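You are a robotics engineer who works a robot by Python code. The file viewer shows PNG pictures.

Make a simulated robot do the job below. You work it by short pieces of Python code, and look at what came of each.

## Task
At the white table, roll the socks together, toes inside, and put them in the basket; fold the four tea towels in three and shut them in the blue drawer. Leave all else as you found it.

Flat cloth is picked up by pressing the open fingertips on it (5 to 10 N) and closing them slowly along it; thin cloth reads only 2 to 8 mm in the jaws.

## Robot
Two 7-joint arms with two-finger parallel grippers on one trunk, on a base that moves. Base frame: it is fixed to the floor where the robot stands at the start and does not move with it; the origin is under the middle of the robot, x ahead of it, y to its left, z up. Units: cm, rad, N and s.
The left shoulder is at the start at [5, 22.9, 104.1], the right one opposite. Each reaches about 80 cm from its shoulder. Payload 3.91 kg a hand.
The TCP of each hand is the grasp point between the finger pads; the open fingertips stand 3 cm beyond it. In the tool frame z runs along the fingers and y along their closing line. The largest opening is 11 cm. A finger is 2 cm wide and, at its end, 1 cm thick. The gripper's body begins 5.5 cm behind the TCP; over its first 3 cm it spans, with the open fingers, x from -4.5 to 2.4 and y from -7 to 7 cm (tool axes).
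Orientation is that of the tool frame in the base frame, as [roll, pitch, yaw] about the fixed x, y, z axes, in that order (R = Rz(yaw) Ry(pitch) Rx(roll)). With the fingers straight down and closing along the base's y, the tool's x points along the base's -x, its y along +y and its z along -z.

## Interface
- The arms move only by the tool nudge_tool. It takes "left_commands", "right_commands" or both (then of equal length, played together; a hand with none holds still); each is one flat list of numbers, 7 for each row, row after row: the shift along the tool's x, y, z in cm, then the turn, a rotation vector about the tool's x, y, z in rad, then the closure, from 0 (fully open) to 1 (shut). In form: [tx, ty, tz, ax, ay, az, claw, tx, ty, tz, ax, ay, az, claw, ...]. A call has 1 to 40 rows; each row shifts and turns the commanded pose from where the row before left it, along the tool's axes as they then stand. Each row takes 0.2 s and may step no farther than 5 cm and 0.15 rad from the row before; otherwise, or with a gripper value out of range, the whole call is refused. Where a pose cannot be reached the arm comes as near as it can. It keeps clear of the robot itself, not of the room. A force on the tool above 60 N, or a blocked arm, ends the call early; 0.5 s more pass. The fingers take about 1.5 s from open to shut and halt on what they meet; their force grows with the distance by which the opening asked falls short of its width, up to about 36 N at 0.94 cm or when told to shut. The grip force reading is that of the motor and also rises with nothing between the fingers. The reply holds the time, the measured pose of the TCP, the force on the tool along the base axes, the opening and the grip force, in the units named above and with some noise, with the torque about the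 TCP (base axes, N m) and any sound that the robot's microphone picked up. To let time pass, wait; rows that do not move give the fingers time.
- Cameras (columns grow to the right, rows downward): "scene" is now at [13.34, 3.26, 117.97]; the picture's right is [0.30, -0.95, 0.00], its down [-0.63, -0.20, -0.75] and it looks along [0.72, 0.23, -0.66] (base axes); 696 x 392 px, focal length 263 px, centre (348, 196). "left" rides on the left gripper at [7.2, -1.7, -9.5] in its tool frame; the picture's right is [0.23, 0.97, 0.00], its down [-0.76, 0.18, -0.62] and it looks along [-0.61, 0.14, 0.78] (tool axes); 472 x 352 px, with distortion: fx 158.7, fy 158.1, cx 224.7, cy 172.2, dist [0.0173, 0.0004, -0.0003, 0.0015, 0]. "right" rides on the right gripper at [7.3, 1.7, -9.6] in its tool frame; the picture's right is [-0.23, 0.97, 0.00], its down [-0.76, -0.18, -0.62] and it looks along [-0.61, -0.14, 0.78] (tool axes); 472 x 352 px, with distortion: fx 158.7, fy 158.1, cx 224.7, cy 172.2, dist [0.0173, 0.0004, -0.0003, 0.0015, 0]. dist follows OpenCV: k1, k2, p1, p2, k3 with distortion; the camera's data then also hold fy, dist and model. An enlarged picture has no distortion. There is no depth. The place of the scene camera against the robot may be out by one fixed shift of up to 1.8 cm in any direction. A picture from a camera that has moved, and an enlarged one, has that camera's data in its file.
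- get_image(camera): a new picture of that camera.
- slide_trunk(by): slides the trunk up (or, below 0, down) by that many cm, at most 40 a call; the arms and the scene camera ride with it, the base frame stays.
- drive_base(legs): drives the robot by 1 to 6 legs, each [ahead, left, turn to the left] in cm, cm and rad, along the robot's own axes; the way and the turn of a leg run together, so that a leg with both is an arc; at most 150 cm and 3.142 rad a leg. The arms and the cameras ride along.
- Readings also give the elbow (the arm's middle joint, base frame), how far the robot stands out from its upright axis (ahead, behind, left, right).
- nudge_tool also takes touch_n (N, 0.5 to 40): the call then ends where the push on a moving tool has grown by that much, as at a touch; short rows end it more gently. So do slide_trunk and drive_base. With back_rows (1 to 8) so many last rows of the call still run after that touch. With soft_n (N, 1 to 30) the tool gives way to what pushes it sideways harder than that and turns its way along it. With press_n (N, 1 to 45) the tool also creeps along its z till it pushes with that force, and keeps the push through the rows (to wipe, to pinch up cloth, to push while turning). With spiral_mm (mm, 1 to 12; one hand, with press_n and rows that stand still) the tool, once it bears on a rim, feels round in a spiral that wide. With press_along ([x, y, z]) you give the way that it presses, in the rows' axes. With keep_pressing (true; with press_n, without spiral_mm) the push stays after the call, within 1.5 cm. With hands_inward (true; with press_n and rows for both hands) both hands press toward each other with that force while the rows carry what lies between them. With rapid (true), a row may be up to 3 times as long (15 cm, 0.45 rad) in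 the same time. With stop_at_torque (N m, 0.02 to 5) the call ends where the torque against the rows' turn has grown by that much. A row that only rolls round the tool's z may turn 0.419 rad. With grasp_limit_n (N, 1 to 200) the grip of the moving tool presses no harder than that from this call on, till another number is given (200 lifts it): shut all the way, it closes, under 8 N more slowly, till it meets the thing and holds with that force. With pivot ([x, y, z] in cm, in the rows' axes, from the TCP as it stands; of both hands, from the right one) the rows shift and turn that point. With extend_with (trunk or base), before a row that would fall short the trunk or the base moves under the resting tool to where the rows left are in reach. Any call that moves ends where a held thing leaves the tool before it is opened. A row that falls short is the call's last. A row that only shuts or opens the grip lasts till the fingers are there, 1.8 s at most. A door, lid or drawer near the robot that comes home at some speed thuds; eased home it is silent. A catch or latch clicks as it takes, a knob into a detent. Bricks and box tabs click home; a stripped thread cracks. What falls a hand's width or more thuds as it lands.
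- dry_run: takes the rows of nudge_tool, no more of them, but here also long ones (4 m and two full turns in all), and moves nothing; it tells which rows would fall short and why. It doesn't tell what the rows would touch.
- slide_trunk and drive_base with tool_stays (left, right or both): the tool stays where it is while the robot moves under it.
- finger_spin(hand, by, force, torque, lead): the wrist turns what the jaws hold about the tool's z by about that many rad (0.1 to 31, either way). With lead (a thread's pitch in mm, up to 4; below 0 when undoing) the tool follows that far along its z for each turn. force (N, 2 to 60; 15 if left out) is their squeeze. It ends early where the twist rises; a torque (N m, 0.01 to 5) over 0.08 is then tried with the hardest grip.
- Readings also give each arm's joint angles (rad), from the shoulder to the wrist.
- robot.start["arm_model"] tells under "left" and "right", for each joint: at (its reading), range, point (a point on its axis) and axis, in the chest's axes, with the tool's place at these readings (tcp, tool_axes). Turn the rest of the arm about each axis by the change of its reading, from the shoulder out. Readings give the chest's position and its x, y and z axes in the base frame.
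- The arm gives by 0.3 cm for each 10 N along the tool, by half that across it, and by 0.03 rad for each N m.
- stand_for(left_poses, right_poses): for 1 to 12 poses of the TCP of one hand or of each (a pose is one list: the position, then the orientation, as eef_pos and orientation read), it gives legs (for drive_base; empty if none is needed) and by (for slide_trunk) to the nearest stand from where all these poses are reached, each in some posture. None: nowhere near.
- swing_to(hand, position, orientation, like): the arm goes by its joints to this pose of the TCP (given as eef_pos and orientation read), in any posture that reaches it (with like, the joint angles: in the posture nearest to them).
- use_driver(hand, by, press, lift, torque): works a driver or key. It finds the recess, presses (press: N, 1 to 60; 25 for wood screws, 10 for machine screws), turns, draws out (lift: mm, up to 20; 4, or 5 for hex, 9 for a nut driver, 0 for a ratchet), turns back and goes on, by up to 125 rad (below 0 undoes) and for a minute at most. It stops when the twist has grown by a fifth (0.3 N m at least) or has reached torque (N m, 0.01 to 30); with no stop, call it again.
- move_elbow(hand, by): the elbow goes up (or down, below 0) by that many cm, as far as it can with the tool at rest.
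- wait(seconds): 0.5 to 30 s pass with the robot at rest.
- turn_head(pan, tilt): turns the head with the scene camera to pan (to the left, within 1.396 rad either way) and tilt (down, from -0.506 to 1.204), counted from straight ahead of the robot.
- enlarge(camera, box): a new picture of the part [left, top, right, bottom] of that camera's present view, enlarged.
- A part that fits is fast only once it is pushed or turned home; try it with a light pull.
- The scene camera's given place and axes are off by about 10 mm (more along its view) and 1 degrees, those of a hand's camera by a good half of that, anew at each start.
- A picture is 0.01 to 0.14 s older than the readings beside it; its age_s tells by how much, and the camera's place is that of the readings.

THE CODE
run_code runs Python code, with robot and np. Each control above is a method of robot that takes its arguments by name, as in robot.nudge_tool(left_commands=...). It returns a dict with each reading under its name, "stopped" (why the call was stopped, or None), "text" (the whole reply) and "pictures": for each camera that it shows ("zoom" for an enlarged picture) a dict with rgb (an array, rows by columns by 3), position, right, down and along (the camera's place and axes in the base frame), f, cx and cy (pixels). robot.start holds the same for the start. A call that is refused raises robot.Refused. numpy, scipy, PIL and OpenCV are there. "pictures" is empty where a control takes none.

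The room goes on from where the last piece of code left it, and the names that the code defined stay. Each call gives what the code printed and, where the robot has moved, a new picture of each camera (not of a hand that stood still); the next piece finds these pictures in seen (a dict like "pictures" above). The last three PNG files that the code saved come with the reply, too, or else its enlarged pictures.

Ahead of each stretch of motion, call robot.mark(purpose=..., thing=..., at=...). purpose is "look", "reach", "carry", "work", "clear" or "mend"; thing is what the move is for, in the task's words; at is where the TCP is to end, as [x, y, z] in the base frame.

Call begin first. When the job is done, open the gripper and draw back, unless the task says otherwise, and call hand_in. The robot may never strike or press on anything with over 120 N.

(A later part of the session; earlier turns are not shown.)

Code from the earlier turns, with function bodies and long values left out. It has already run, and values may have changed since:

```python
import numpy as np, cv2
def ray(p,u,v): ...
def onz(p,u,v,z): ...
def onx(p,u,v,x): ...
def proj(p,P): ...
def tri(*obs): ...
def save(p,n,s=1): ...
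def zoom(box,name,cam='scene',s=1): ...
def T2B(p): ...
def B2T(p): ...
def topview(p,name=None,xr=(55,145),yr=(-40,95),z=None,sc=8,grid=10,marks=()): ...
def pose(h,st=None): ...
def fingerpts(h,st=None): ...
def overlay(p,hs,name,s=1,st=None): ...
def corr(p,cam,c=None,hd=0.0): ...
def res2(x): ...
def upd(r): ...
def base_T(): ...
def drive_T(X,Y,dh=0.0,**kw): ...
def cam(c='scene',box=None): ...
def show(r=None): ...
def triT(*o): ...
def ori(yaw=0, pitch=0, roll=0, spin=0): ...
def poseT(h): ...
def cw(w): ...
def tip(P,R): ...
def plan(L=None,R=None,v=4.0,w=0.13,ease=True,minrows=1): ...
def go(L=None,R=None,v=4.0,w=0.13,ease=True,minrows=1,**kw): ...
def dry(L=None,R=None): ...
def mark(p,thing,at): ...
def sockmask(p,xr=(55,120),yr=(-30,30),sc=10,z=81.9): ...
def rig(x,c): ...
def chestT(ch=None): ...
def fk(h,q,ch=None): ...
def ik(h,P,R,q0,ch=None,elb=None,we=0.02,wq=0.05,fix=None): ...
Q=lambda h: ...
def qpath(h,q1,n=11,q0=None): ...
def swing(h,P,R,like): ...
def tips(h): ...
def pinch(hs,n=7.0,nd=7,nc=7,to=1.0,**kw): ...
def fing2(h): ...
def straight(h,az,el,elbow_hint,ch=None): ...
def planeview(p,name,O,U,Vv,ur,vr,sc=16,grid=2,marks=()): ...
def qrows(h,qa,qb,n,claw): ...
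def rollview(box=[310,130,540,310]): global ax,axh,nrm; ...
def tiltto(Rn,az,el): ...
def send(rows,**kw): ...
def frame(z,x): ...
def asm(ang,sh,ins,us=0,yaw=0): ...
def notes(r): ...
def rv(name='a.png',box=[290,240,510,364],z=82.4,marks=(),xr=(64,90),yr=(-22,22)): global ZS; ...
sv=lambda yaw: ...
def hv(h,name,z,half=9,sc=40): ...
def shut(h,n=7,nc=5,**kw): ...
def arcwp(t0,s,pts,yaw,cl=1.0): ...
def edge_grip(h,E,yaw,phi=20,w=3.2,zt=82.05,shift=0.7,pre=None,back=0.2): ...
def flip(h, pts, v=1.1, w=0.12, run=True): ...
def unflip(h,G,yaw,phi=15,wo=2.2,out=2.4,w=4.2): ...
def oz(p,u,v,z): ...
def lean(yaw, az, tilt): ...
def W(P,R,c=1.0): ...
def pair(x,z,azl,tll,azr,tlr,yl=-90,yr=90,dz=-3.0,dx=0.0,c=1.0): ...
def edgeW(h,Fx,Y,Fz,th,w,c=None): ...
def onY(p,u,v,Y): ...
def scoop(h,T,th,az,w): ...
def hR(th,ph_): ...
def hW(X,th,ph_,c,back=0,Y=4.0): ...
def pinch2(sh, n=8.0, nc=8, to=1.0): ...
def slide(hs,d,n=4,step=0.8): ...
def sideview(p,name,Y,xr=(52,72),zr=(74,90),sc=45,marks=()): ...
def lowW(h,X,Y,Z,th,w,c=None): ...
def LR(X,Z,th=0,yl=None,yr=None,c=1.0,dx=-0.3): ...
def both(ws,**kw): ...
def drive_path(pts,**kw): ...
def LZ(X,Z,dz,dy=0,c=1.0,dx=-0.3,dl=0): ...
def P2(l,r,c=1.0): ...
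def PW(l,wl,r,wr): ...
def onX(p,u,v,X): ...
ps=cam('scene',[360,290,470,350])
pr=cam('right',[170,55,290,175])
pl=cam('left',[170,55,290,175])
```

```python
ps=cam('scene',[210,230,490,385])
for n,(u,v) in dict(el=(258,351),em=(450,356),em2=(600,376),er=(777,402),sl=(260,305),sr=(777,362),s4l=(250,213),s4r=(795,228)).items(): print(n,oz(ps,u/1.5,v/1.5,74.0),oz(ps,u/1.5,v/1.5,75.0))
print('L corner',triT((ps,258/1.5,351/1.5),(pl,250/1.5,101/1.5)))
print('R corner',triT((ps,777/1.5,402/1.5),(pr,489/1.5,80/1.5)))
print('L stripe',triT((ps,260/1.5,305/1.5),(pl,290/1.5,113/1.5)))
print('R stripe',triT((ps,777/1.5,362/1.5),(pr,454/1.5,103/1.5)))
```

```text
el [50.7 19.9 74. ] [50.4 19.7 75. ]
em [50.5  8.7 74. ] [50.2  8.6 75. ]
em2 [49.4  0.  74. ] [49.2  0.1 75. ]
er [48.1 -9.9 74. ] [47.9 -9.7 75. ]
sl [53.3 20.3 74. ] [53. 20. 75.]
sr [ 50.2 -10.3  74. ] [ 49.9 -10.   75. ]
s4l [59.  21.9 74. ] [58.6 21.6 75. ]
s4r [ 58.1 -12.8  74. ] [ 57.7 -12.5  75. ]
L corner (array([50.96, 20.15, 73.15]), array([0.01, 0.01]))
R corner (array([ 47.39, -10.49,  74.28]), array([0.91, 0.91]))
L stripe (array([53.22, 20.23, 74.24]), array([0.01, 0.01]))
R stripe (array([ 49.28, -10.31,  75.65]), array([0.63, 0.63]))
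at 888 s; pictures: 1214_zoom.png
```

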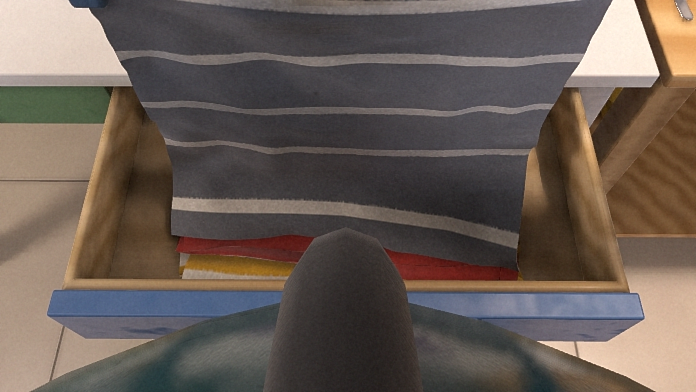

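```python
mark('mend','grey tea towel',[55.5,19,104])
both([P2([48.2,18.7,108.0],[51.0,-11.3,107.9]),P2([48.2,18.7,107.8],[51.1,-11.3,107.8]),P2([48.9,18.7,105.7],[51.6,-11.3,107.2]),P2([52,18.8,103.6],[53.3,-11.3,106.0]),P2([55.5,18.9,101.3],[55.3,-11.3,104.0])],v=1.0,w=0.05)
pr=cam('right',[170,55,290,175]);save(pr,'a.png',1.5)
pl=cam('left',[170,55,290,175]);save(pl,'b.png',1.5)
ps=cam('scene',[210,230,490,385]);save(ps,'c.png',1.5);show()
```

```text
every row is in reach
left T [ 55.48  18.87 104.34] z [ 0.  0. -1.] x [-0.  1.  0.] w 0.24 g 36.0 F [-0.24 -0.15 -0.2 ] 
   q [ 1.59  0.81 -1.52  2.19  1.62 -1.62 -0.18] elb [ 48.09  48.   121.81]
right T [ 55.31 -11.32 107.04] z [ 0.  0. -1.] x [-0. -1. -0.] w 0.17 g 35.7 F [0.16 0.68 0.6 ] 
   q [ 1.64  0.83 -1.47  2.2   1.7  -1.66 -0.19] elb [ 47.57 -40.29 123.  ]
t 892.4 base (array([20.55,  4.12]), -0.000630448762846153) chest 121.18
at 893 s; pictures: scene, right, left, a.png, b.png, c.png
```

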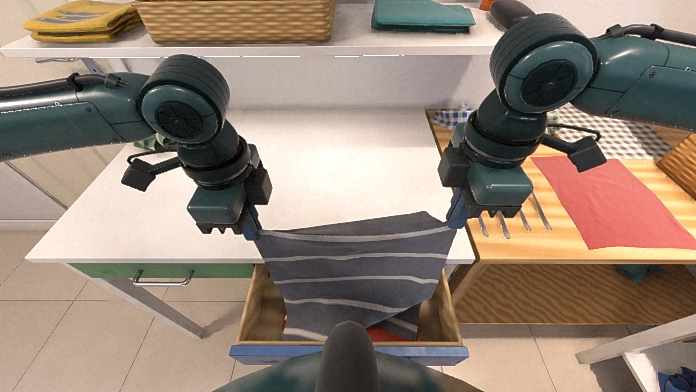

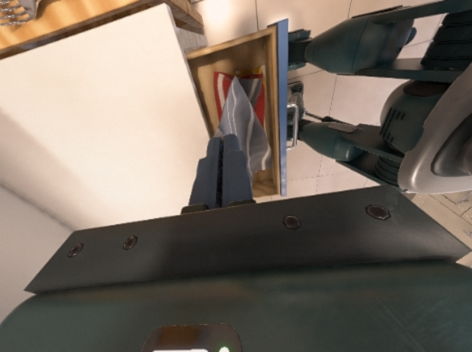

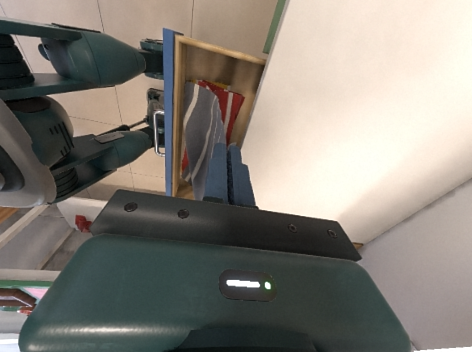

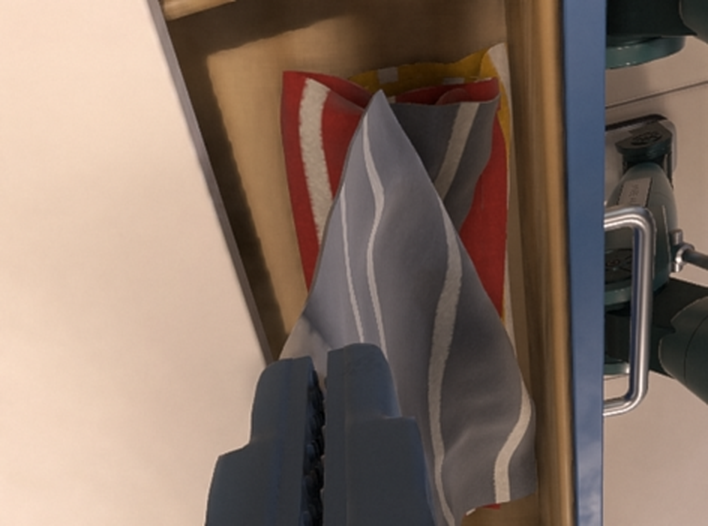

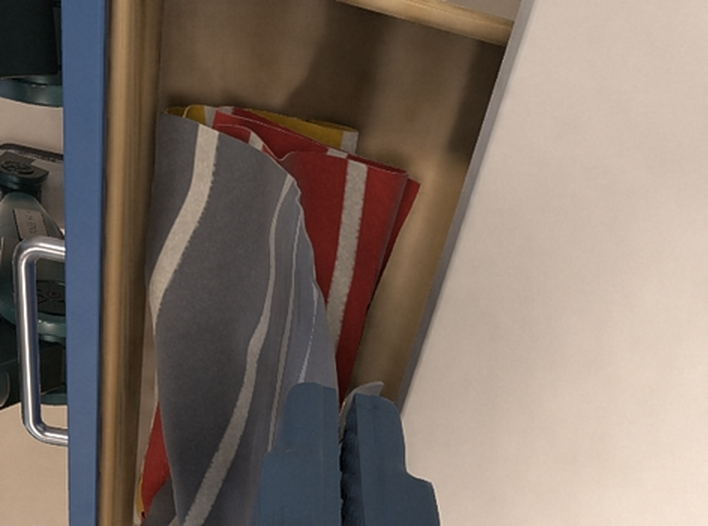

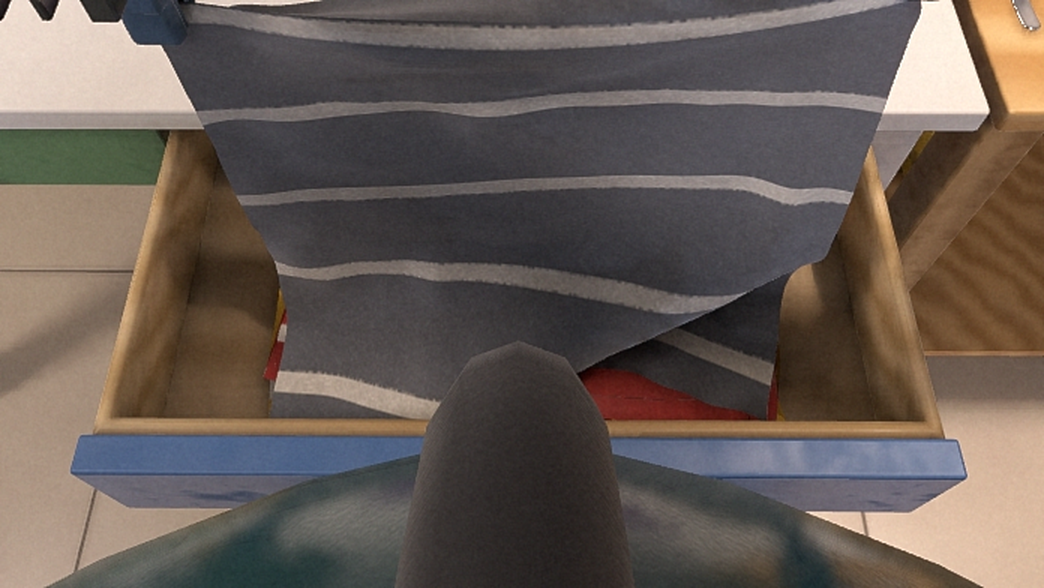

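```python
mark('work','grey tea towel',[60.3,19,105])
both([P2([58,19,102.3],[57.8,-11.3,105.0]),P2([60.6,19,102.0],[60.3,-11.3,104.6])],v=1.0,w=0.05)
pr=cam('right',[170,55,290,175]);save(pr,'a.png',1.5)
pl=cam('left',[150,55,270,175]);save(pl,'b.png',1.5)
ps=cam('scene',[210,230,490,385]);save(ps,'c.png',1.5);show()
```

```text
every row is in reach
left T [ 60.65  19.05 104.95] z [ 0.  0. -1.] x [-0.  1.  0.] w 0.24 g 36.0 F [-0.14 -0.17 -0.2 ] 
   q [ 1.61  0.75 -1.53  2.    1.62 -1.62 -0.33] elb [ 49.11  46.74 122.29]
right T [ 60.29 -11.33 107.61] z [ 0.01 -0.   -1.  ] x [-0. -1.  0.] w 0.17 g 35.8 F [0.11 0.9  0.8 ] 
   q [ 1.64  0.77 -1.47  2.01  1.67 -1.68 -0.32] elb [ 48.84 -38.83 123.  ]
t 894.6 base (array([20.55,  4.12]), -0.000630448762846153) chest 121.2
at 895 s; pictures: scene, right, left, a.png, b.png, c.png
```

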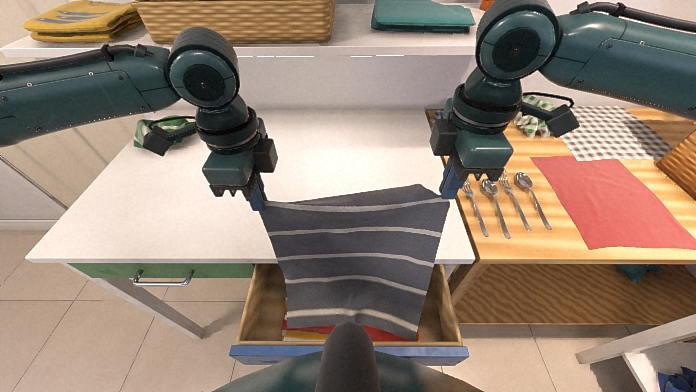

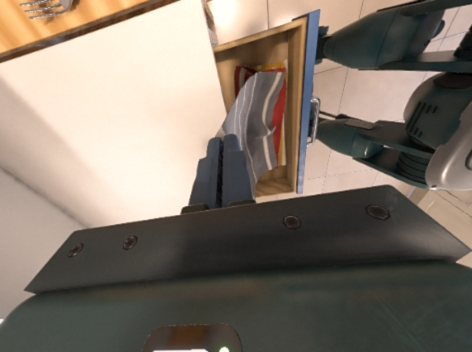

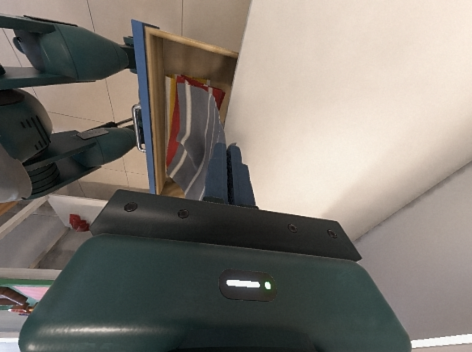

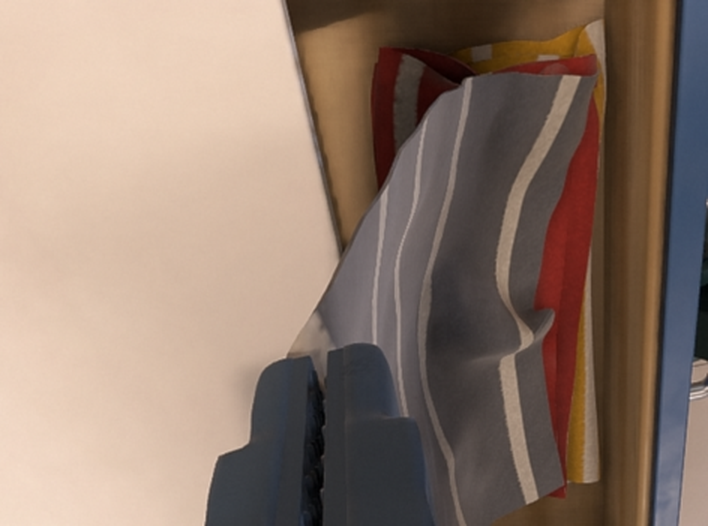

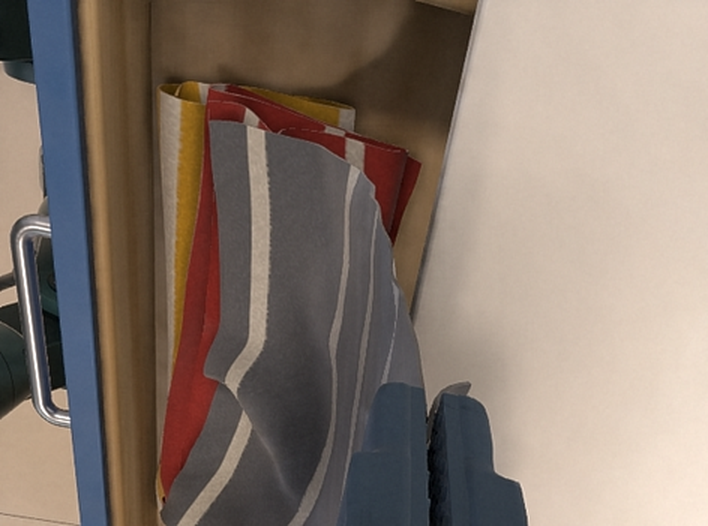

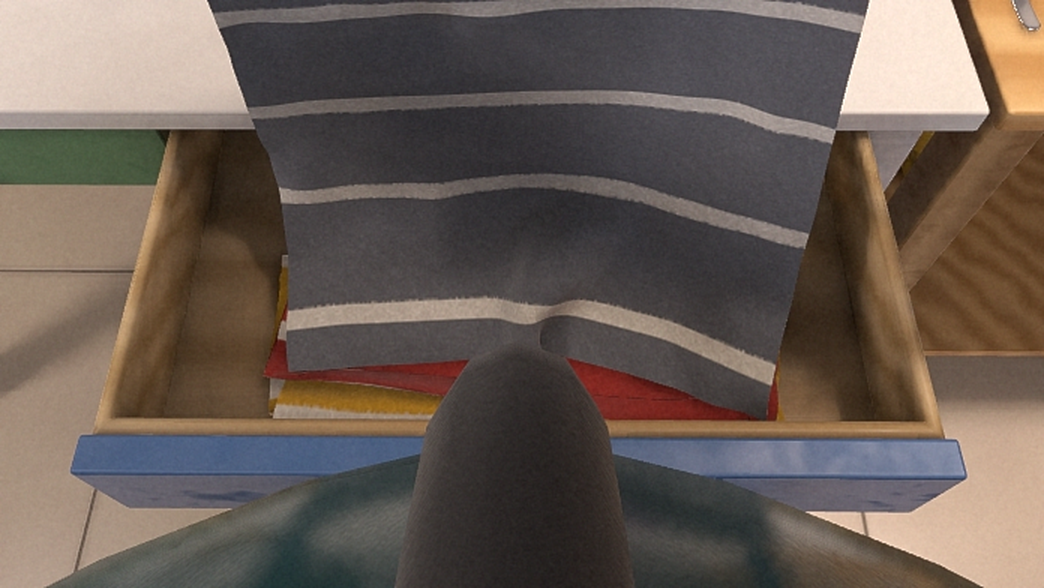

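```python
both([P2([60.4,19,102.0],[60.5,-11.0,106.4])],v=0.8,w=0.05)
pr=cam('right',[190,35,310,155]);save(pr,'a.png',1.5)
ps=cam('scene',[210,230,490,385]);save(ps,'c.png',1.5);show()
```

```text
every row is in reach
left T [ 60.44  18.97 105.03] z [-0.01  0.   -1.  ] x [0. 1. 0.] w 0.24 g 35.8 F [-0.12 -0.07 -0.1 ] 
   q [ 1.61  0.75 -1.52  2.    1.63 -1.63 -0.32] elb [ 49.24  46.71 122.31]
right T [ 60.51 -10.92 109.4 ] z [-0. -0. -1.] x [ 0. -1.  0.] w 0.17 g 35.6 F [0.11 0.49 0.5 ] 
   q [ 1.67  0.74 -1.45  1.98  1.71 -1.72 -0.33] elb [ 49.28 -38.31 123.8 ]
t 896.1 base (array([20.55,  4.12]), -0.000630448762846153) chest 121.2
at 896 s; pictures: scene, right, a.png, c.png
```

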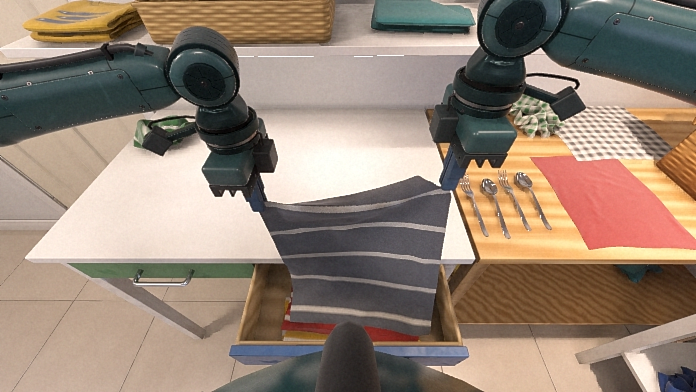

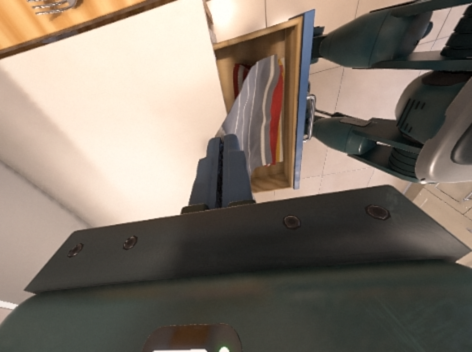

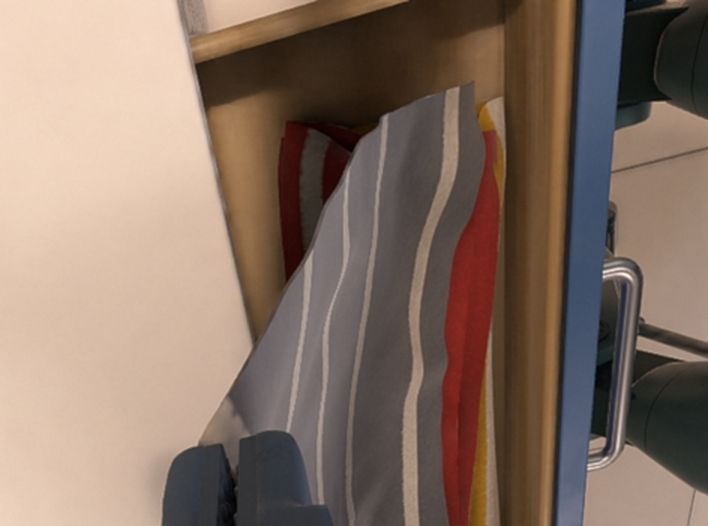

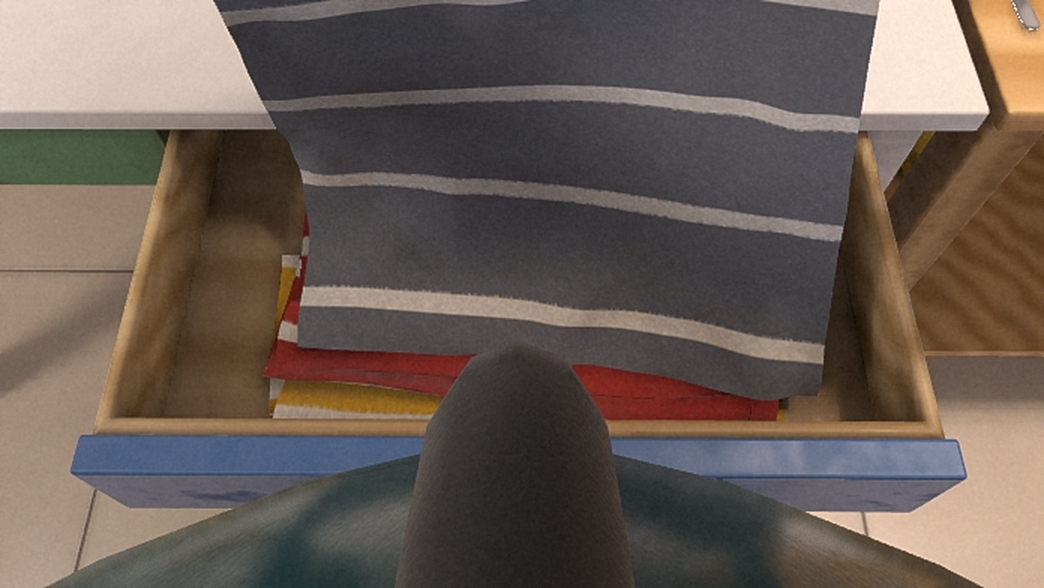

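```python
yl,yr=17.9,-12.2
pts=[((61.0,99.3),(60.2,99.4)),((61.1,97.0),(60.3,96.3)),((59.4,95.0),(58.6,94.4)),((49.6,86.8),(49.0,87.3)),((49.3,85.2),(48.7,85.7))]
mark('work','grey tea towel',[49.3,yl,88.2])
both([P2([a[0],yl,a[1]],[b[0],yr,b[1]]) for a,b in pts],v=1.1,w=0.05)
pr=cam('right');save(pr,'a.png',2)
pl=cam('left');save(pl,'b.png',2)
ps=cam('scene',[210,230,490,385]);save(ps,'c.png',1.5);show()
```

```text
every row is in reach
left T [49.31 17.82 88.13] z [ 0. -0. -1.] x [-0.  1. -0.] w 0.24 g 35.5 F [-0.07 -0.29 -0.1 ] 
   q [ 1.25  0.77 -1.8   2.27  1.1  -1.38 -0.  ] elb [ 47.4   47.26 113.5 ]
right T [ 48.65 -12.16  88.72] z [-0.  0. -1.] x [ 0. -1. -0.] w 0.17 g 35.9 F [0.46 0.2  1.  ] 
   q [ 1.24  0.88 -1.77  2.33  1.1  -1.39 -0.07] elb [ 45.12 -41.46 113.9 ]
t 902.1 base (array([20.55,  4.12]), -0.000630448762846153) chest 121.25
at 902 s; pictures: scene, right, left, a.png, b.png, c.png
```

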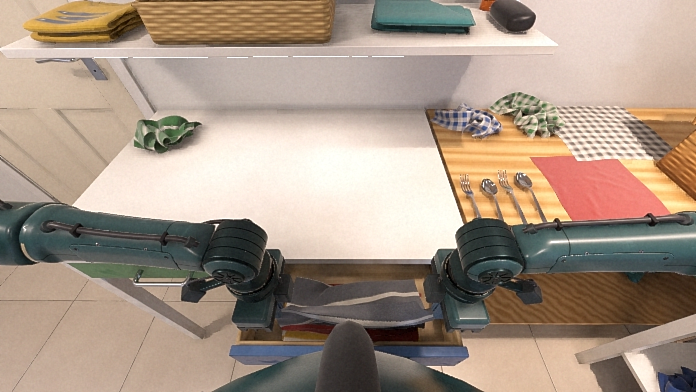

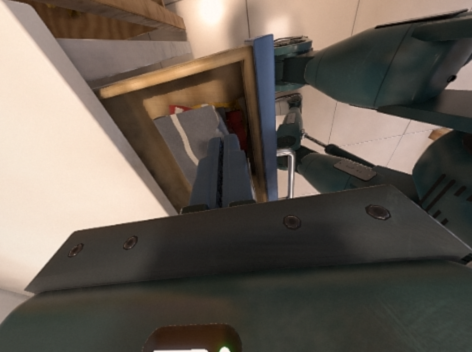

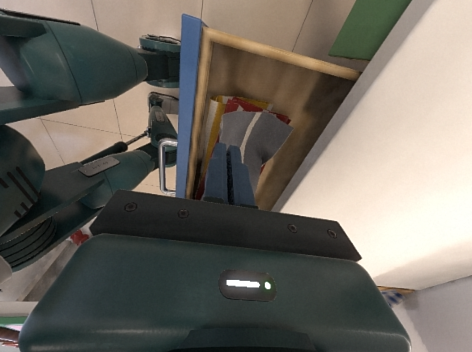

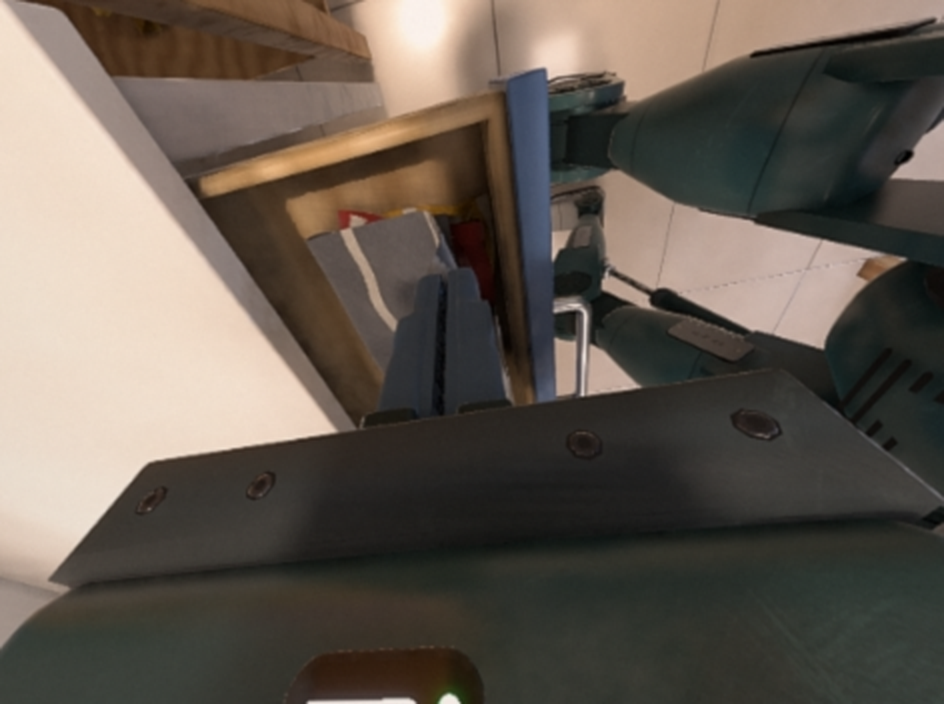

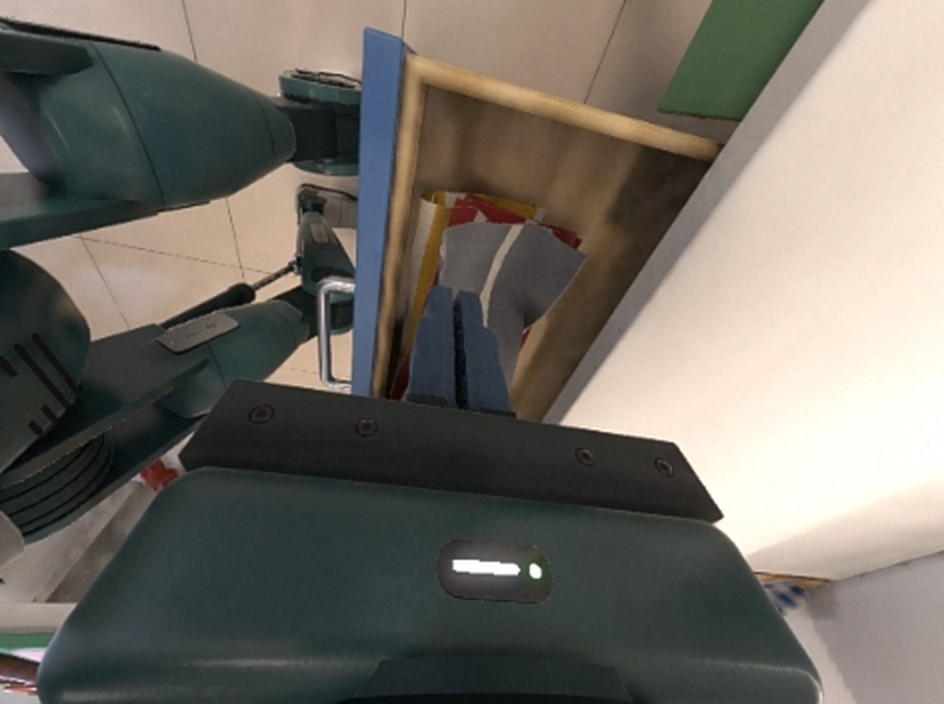

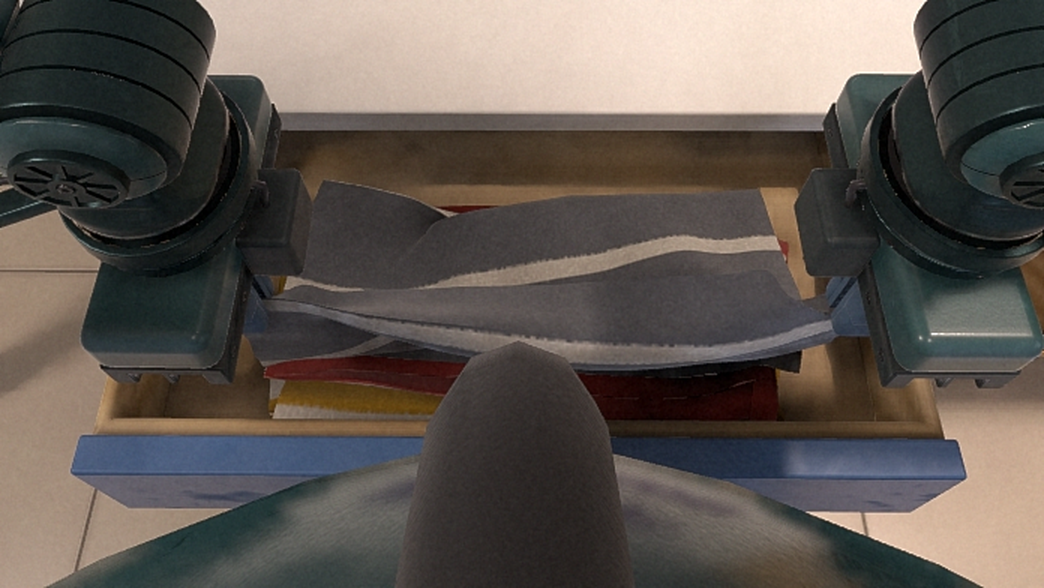

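```python
pl=cam('left',[195,75,315,175]);save(pl,'b.png',2)
pr=cam('right',[140,85,260,185]);save(pr,'a.png',2)
print('farL',oz(ps,323/1.5,182/1.5,73.5),'farR',oz(ps,760/1.5,191/1.5,73),'s3L',oz(ps,290/1.5,282/1.5,75),'s3R',oz(ps,778/1.5,244/1.5,74.5),'cornerR',oz(ps,798/1.5,371/1.5,74),'mid',oz(ps,540/1.5,200/1.5,73.5))
```

```text
farL [61.3 17.6 73.5] farR [ 61.  -11.2  73. ] s3L [54.3 18.5 75. ] s3R [ 56.9 -11.4  74.5] cornerR [ 49.7 -11.4  74. ] mid [60.1  3.3 73.5]
at 902 s; pictures: b.png, a.png
```

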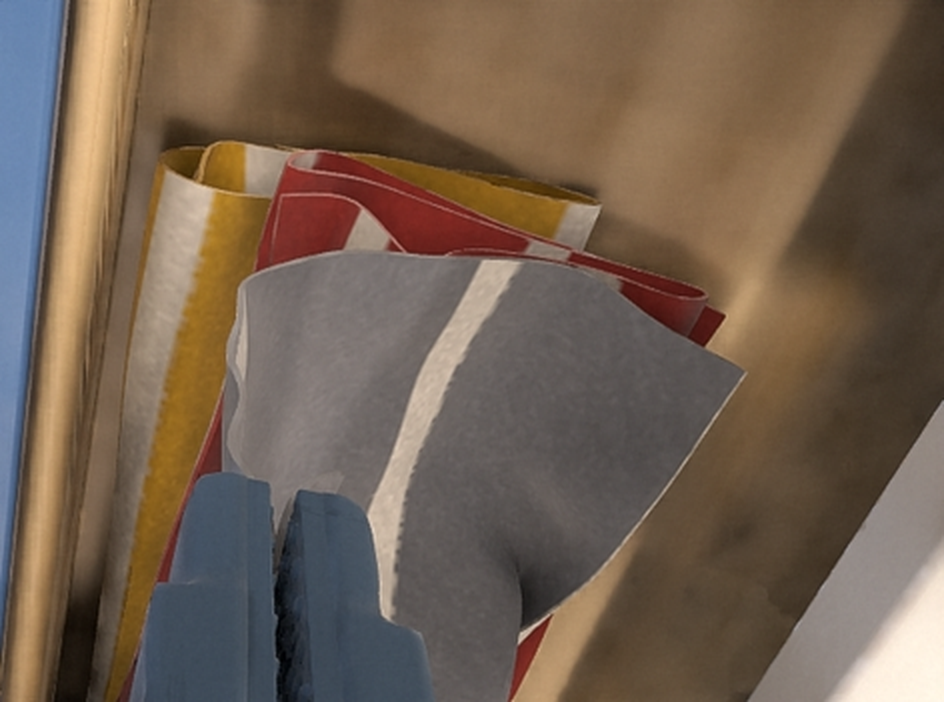

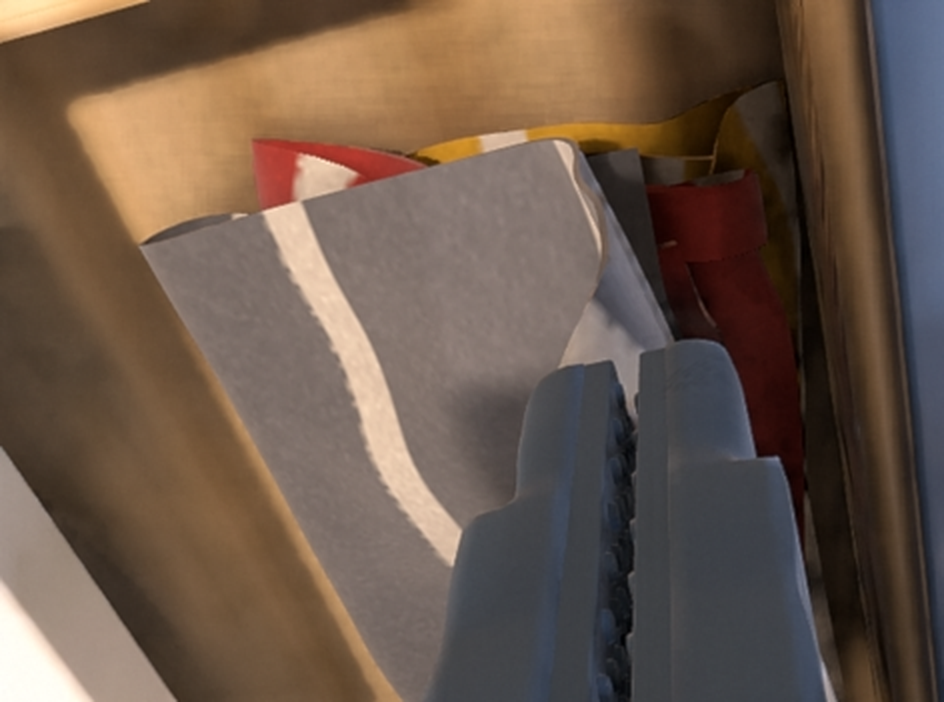

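```python
pts=[((49.3,84.5),(48.7,84.3)),((50.8,83.1),(50.2,82.8)),((57.4,78.4),(56.4,78.4)),((58.2,76.6),(57.2,76.6))]
mark('work','grey tea towel',[58.2,yl,79.6])
both([P2([a[0],yl+0.2,a[1]],[b[0],yr+0.1,b[1]]) for a,b in pts],v=1.0,w=0.05)
pl=cam('left',[150,75,320,205]);save(pl,'b.png',1.5)
pr=cam('right',[150,75,320,205]);save(pr,'a.png',1.5)
ps=cam('scene',[210,230,490,385]);save(ps,'c.png',1.5);show()
```

```text
every row is in reach
left T [58.19 18.12 79.67] z [ 0. -0. -1.] x [ 0.  1. -0.] w 0.24 g 35.5 F [-0.22 -0.05 -0.2 ] 
   q [ 1.17  0.65 -1.83  1.81  1.11 -1.19 -0.28] elb [ 48.81  44.14 110.71]
right T [ 57.16 -12.16  79.62] z [ 0.  0. -1.] x [-0. -1. -0.] w 0.17 g 36.0 F [0.7  0.35 0.8 ] 
   q [ 1.14  0.73 -1.8   1.86  1.08 -1.19 -0.3 ] elb [ 47.18 -37.95 110.61]
t 905.7 base (array([20.55,  4.12]), -0.000630448762846153) chest 121.17
at 906 s; pictures: scene, right, left, b.png, a.png, c.png
```

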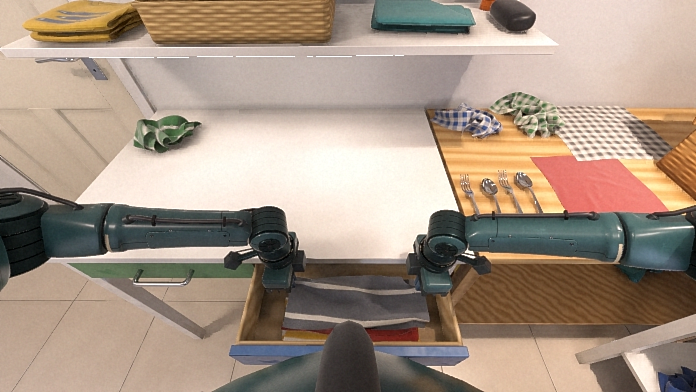

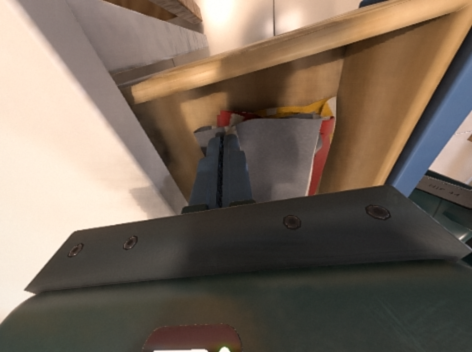

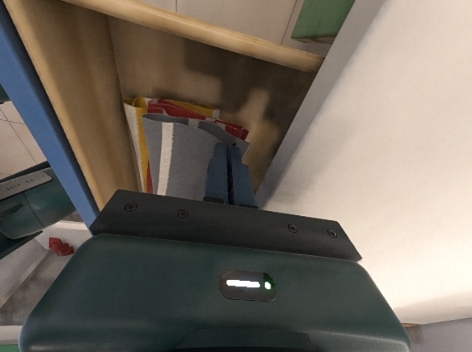

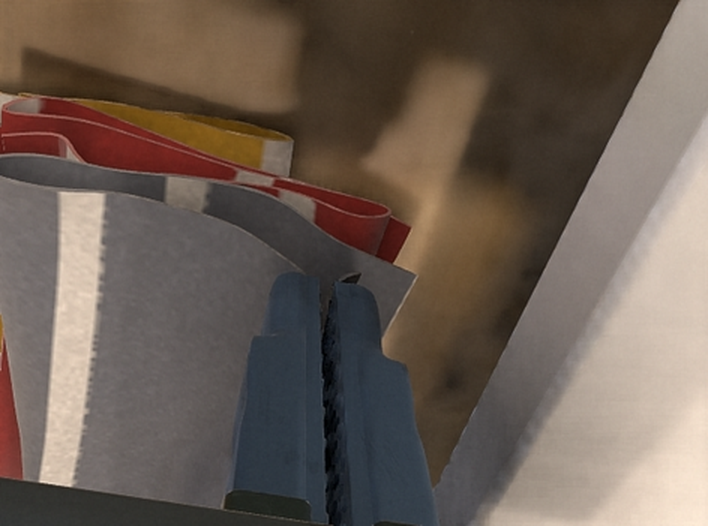

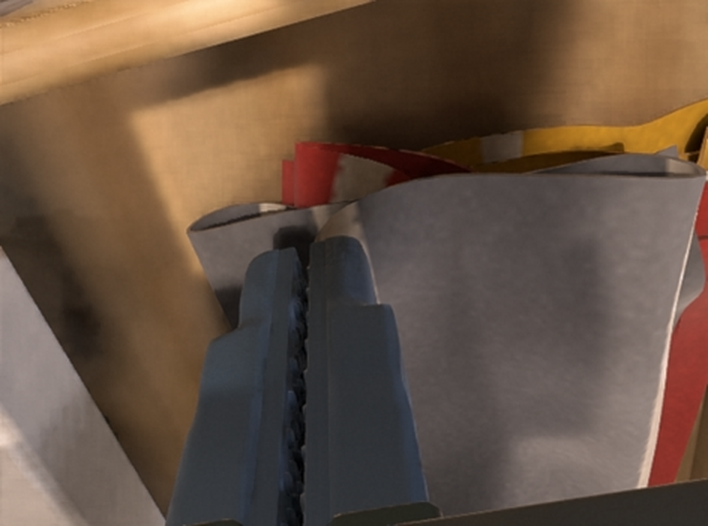

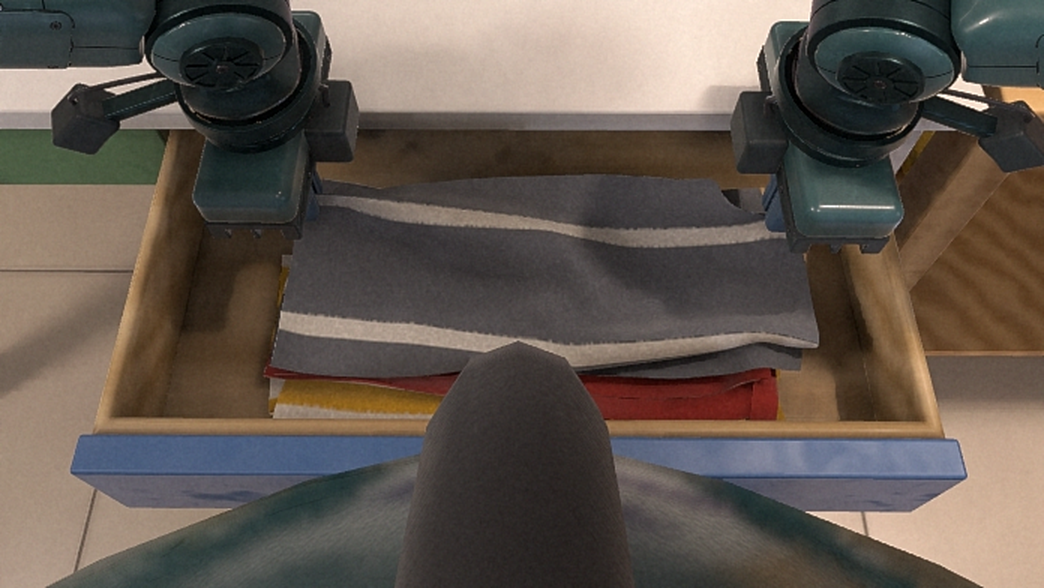

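```python
mark('clear','grey tea towel',[55,18.5,92])
both([P2([58.1,18.2,75.4],[57.3,-11.7,75.6])],v=0.8,w=0.05)
go(L=[W([58.0,18.2,75.3],lean(-90,0,0),cw(3.2))],R=[W([57.3,-11.7,75.6],lean(90,0,0),cw(3.2))],minrows=4)
both([P2([57.6,19,79.5],[57,-12.3,79.5],cw(3.2)),P2([55,22,89],[55,-15,89],cw(3.2))],v=2.5)
pl=cam('left',[150,75,320,205]);save(pl,'b.png',1.5)
pr=cam('right',[150,75,320,205]);save(pr,'a.png',1.5)
ps=cam('scene',[210,230,490,385]);save(ps,'c.png',1.5);show()
```

```text
every row is in reach
every row is in reach
left T [54.84 22.01 92.06] z [ 0.01 -0.   -1.  ] x [ 0.  1. -0.] w 3.22 g 0.1 F [ 0.1  -0.02 -0.2 ] 
   q [ 1.38  0.9  -1.74  2.18  1.29 -1.38 -0.25] elb [ 45.59  50.04 117.1 ]
right T [ 55.04 -15.15  92.04] z [-0.  0. -1.] x [ 0. -1. -0.] w 3.24 g 0.1 F [0.41 0.42 0.6 ] 
   q [ 1.36  0.94 -1.71  2.18  1.29 -1.39 -0.3 ] elb [ 44.57 -42.65 116.89]
t 910.0 base (array([20.55,  4.12]), -0.000630448762846153) chest 121.32
at 910 s; pictures: scene, right, left, b.png, a.png, c.png
```

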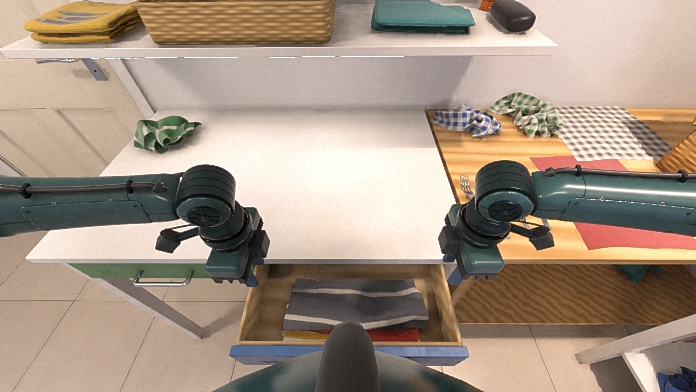

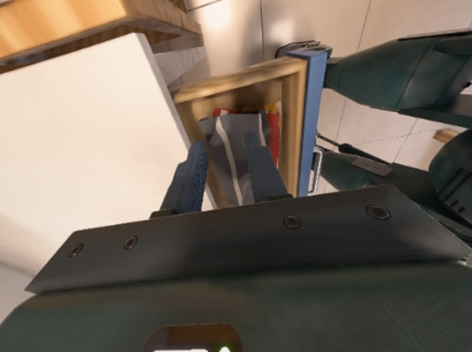

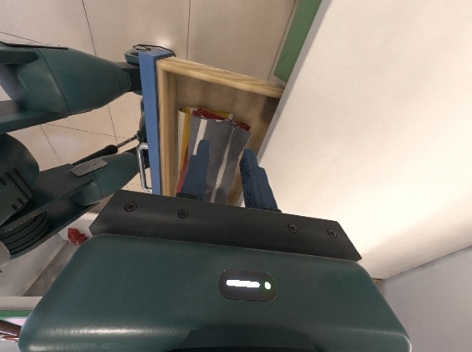

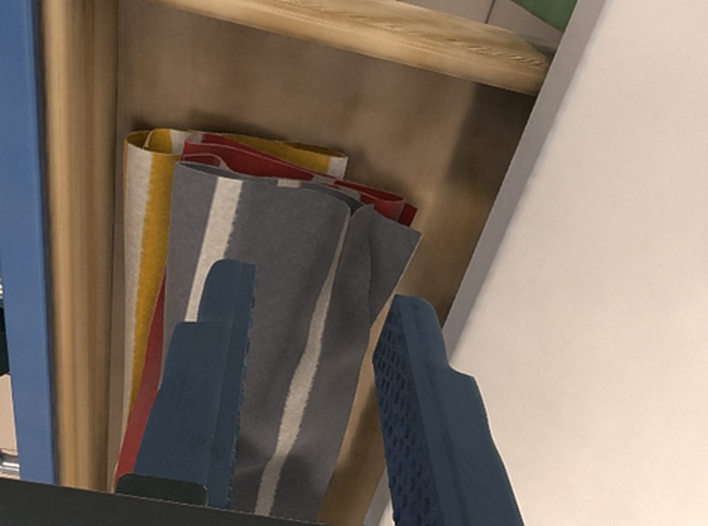

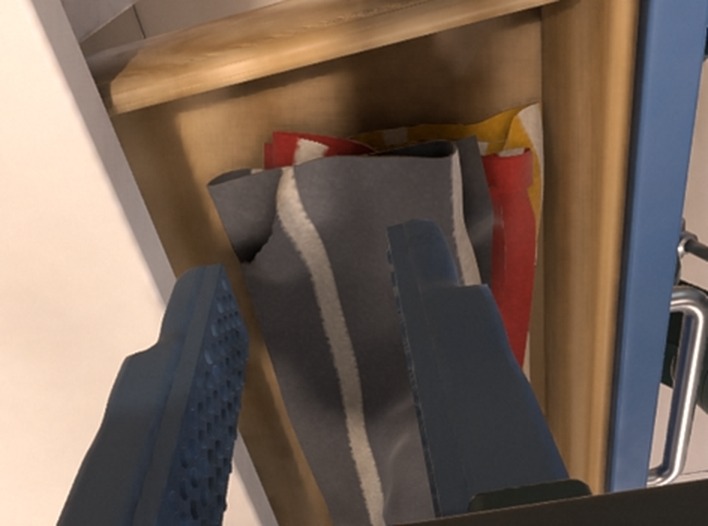

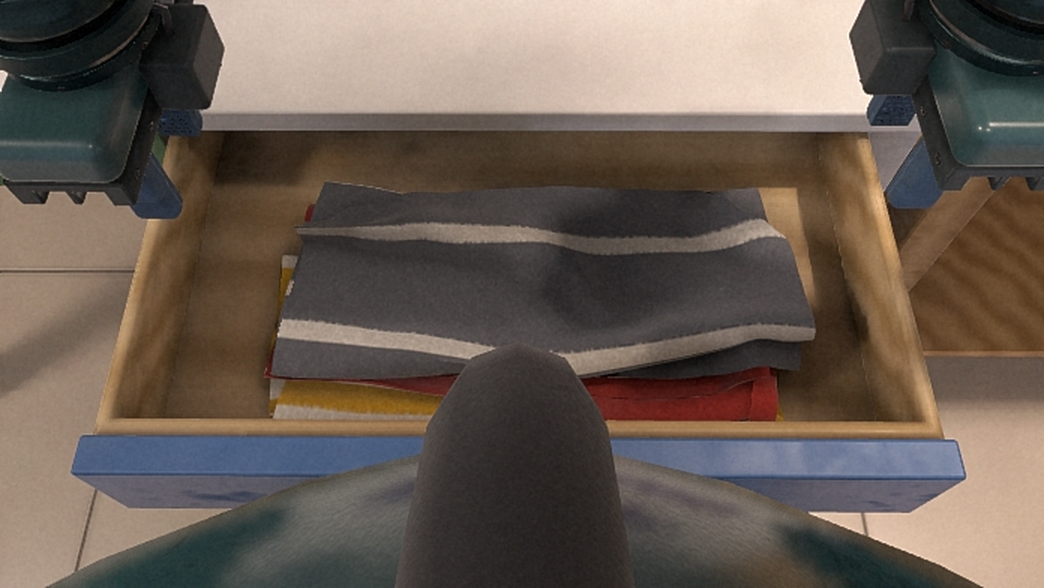

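```python
print('R near fold',triT((ps,813/1.5,331/1.5),(pr,455/1.5,152/1.5)))
print('R stripe1',triT((ps,778/1.5,229/1.5),(pr,288/1.5,168/1.5)))
print('L stripe2',triT((ps,279/1.5,327/1.5),(pl,229/1.5,179/1.5)))
print('L stripe1',triT((ps,298/1.5,230/1.5),(pl,348/1.5,206/1.5)))
print('L far',triT((ps,325/1.5,183/1.5),(pl,421/1.5,233/1.5)))
pg=cam('scene',[120,100,215,165]);save(pg,'g.png',1.5)
pg0=pg
```

```text
R near fold (array([ 50.64, -12.4 ,  76.44]), array([0.66, 0.66]))
R stripe1 (array([ 57.5 , -12.19,  73.32]), array([0.84, 0.84]))
L stripe2 (array([51.95, 18.97, 74.08]), array([0.1, 0.1]))
L stripe1 (array([57.64, 18.78, 73.97]), array([0.29, 0.29]))
L far (array([61.62, 17.73, 72.49]), array([0.1, 0.1]))
at 910 s; pictures: g.png
```

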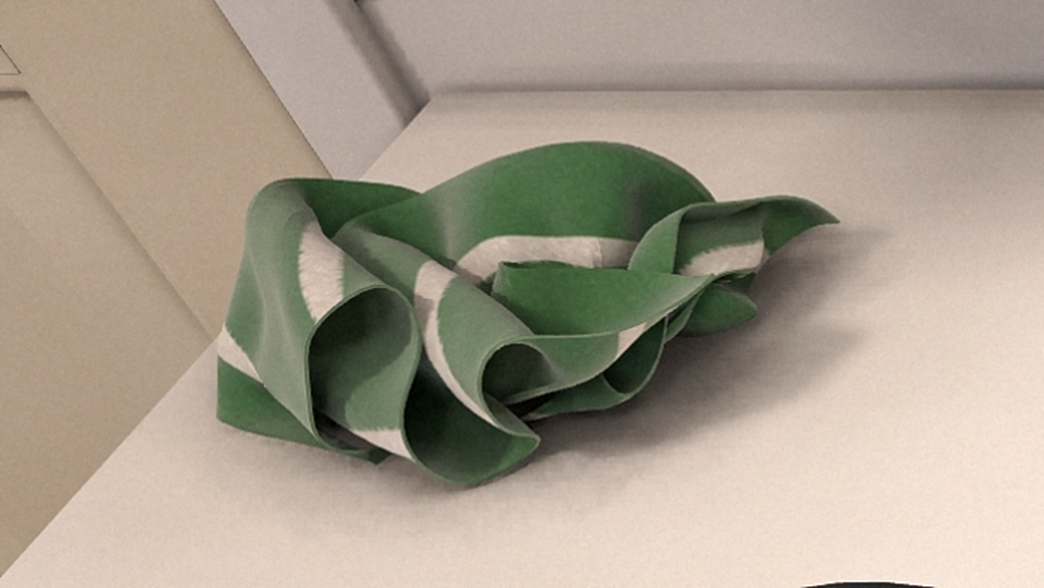

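```python
mark('reach','green tea towel',[71.5,70.8,92])
drive_path([(20,48),(37,53)])
show()
ps=cam('scene');save(ps,'s.png',2)
uv=proj(ps,T2B(np.array([[109,66,84.]])))[0];print(uv)
pg1=cam('scene',[int(uv[0]-58),int(uv[1]-33),int(uv[0]+58),int(uv[1]+33)]);save(pg1,'g.png',2)
```

```text
drive None (array([36.4 , 53.36]), 0.007369551237153826)
left T [71.17 71.23 91.97] z [ 0. -0. -1.] x [0. 1. 0.] w 3.22 g 0.1 F [-0.07  0.12 -0.2 ] 
   q [ 1.38  0.9  -1.74  2.18  1.29 -1.38 -0.25] elb [ 61.91  99.21 117.1 ]
right T [71.35 34.13 91.99] z [-0.  0. -1.] x [ 0.01 -1.   -0.  ] w 3.24 g 0.0 F [0.41 0.42 0.7 ] 
   q [ 1.36  0.94 -1.71  2.18  1.29 -1.39 -0.3 ] elb [ 60.89   6.5  116.9 ]
t 915.8 base (array([36.4 , 53.36]), 0.007369551237153826) chest 121.34
[308.35 160.74]
at 916 s; pictures: scene, right, left, s.png, g.png
```

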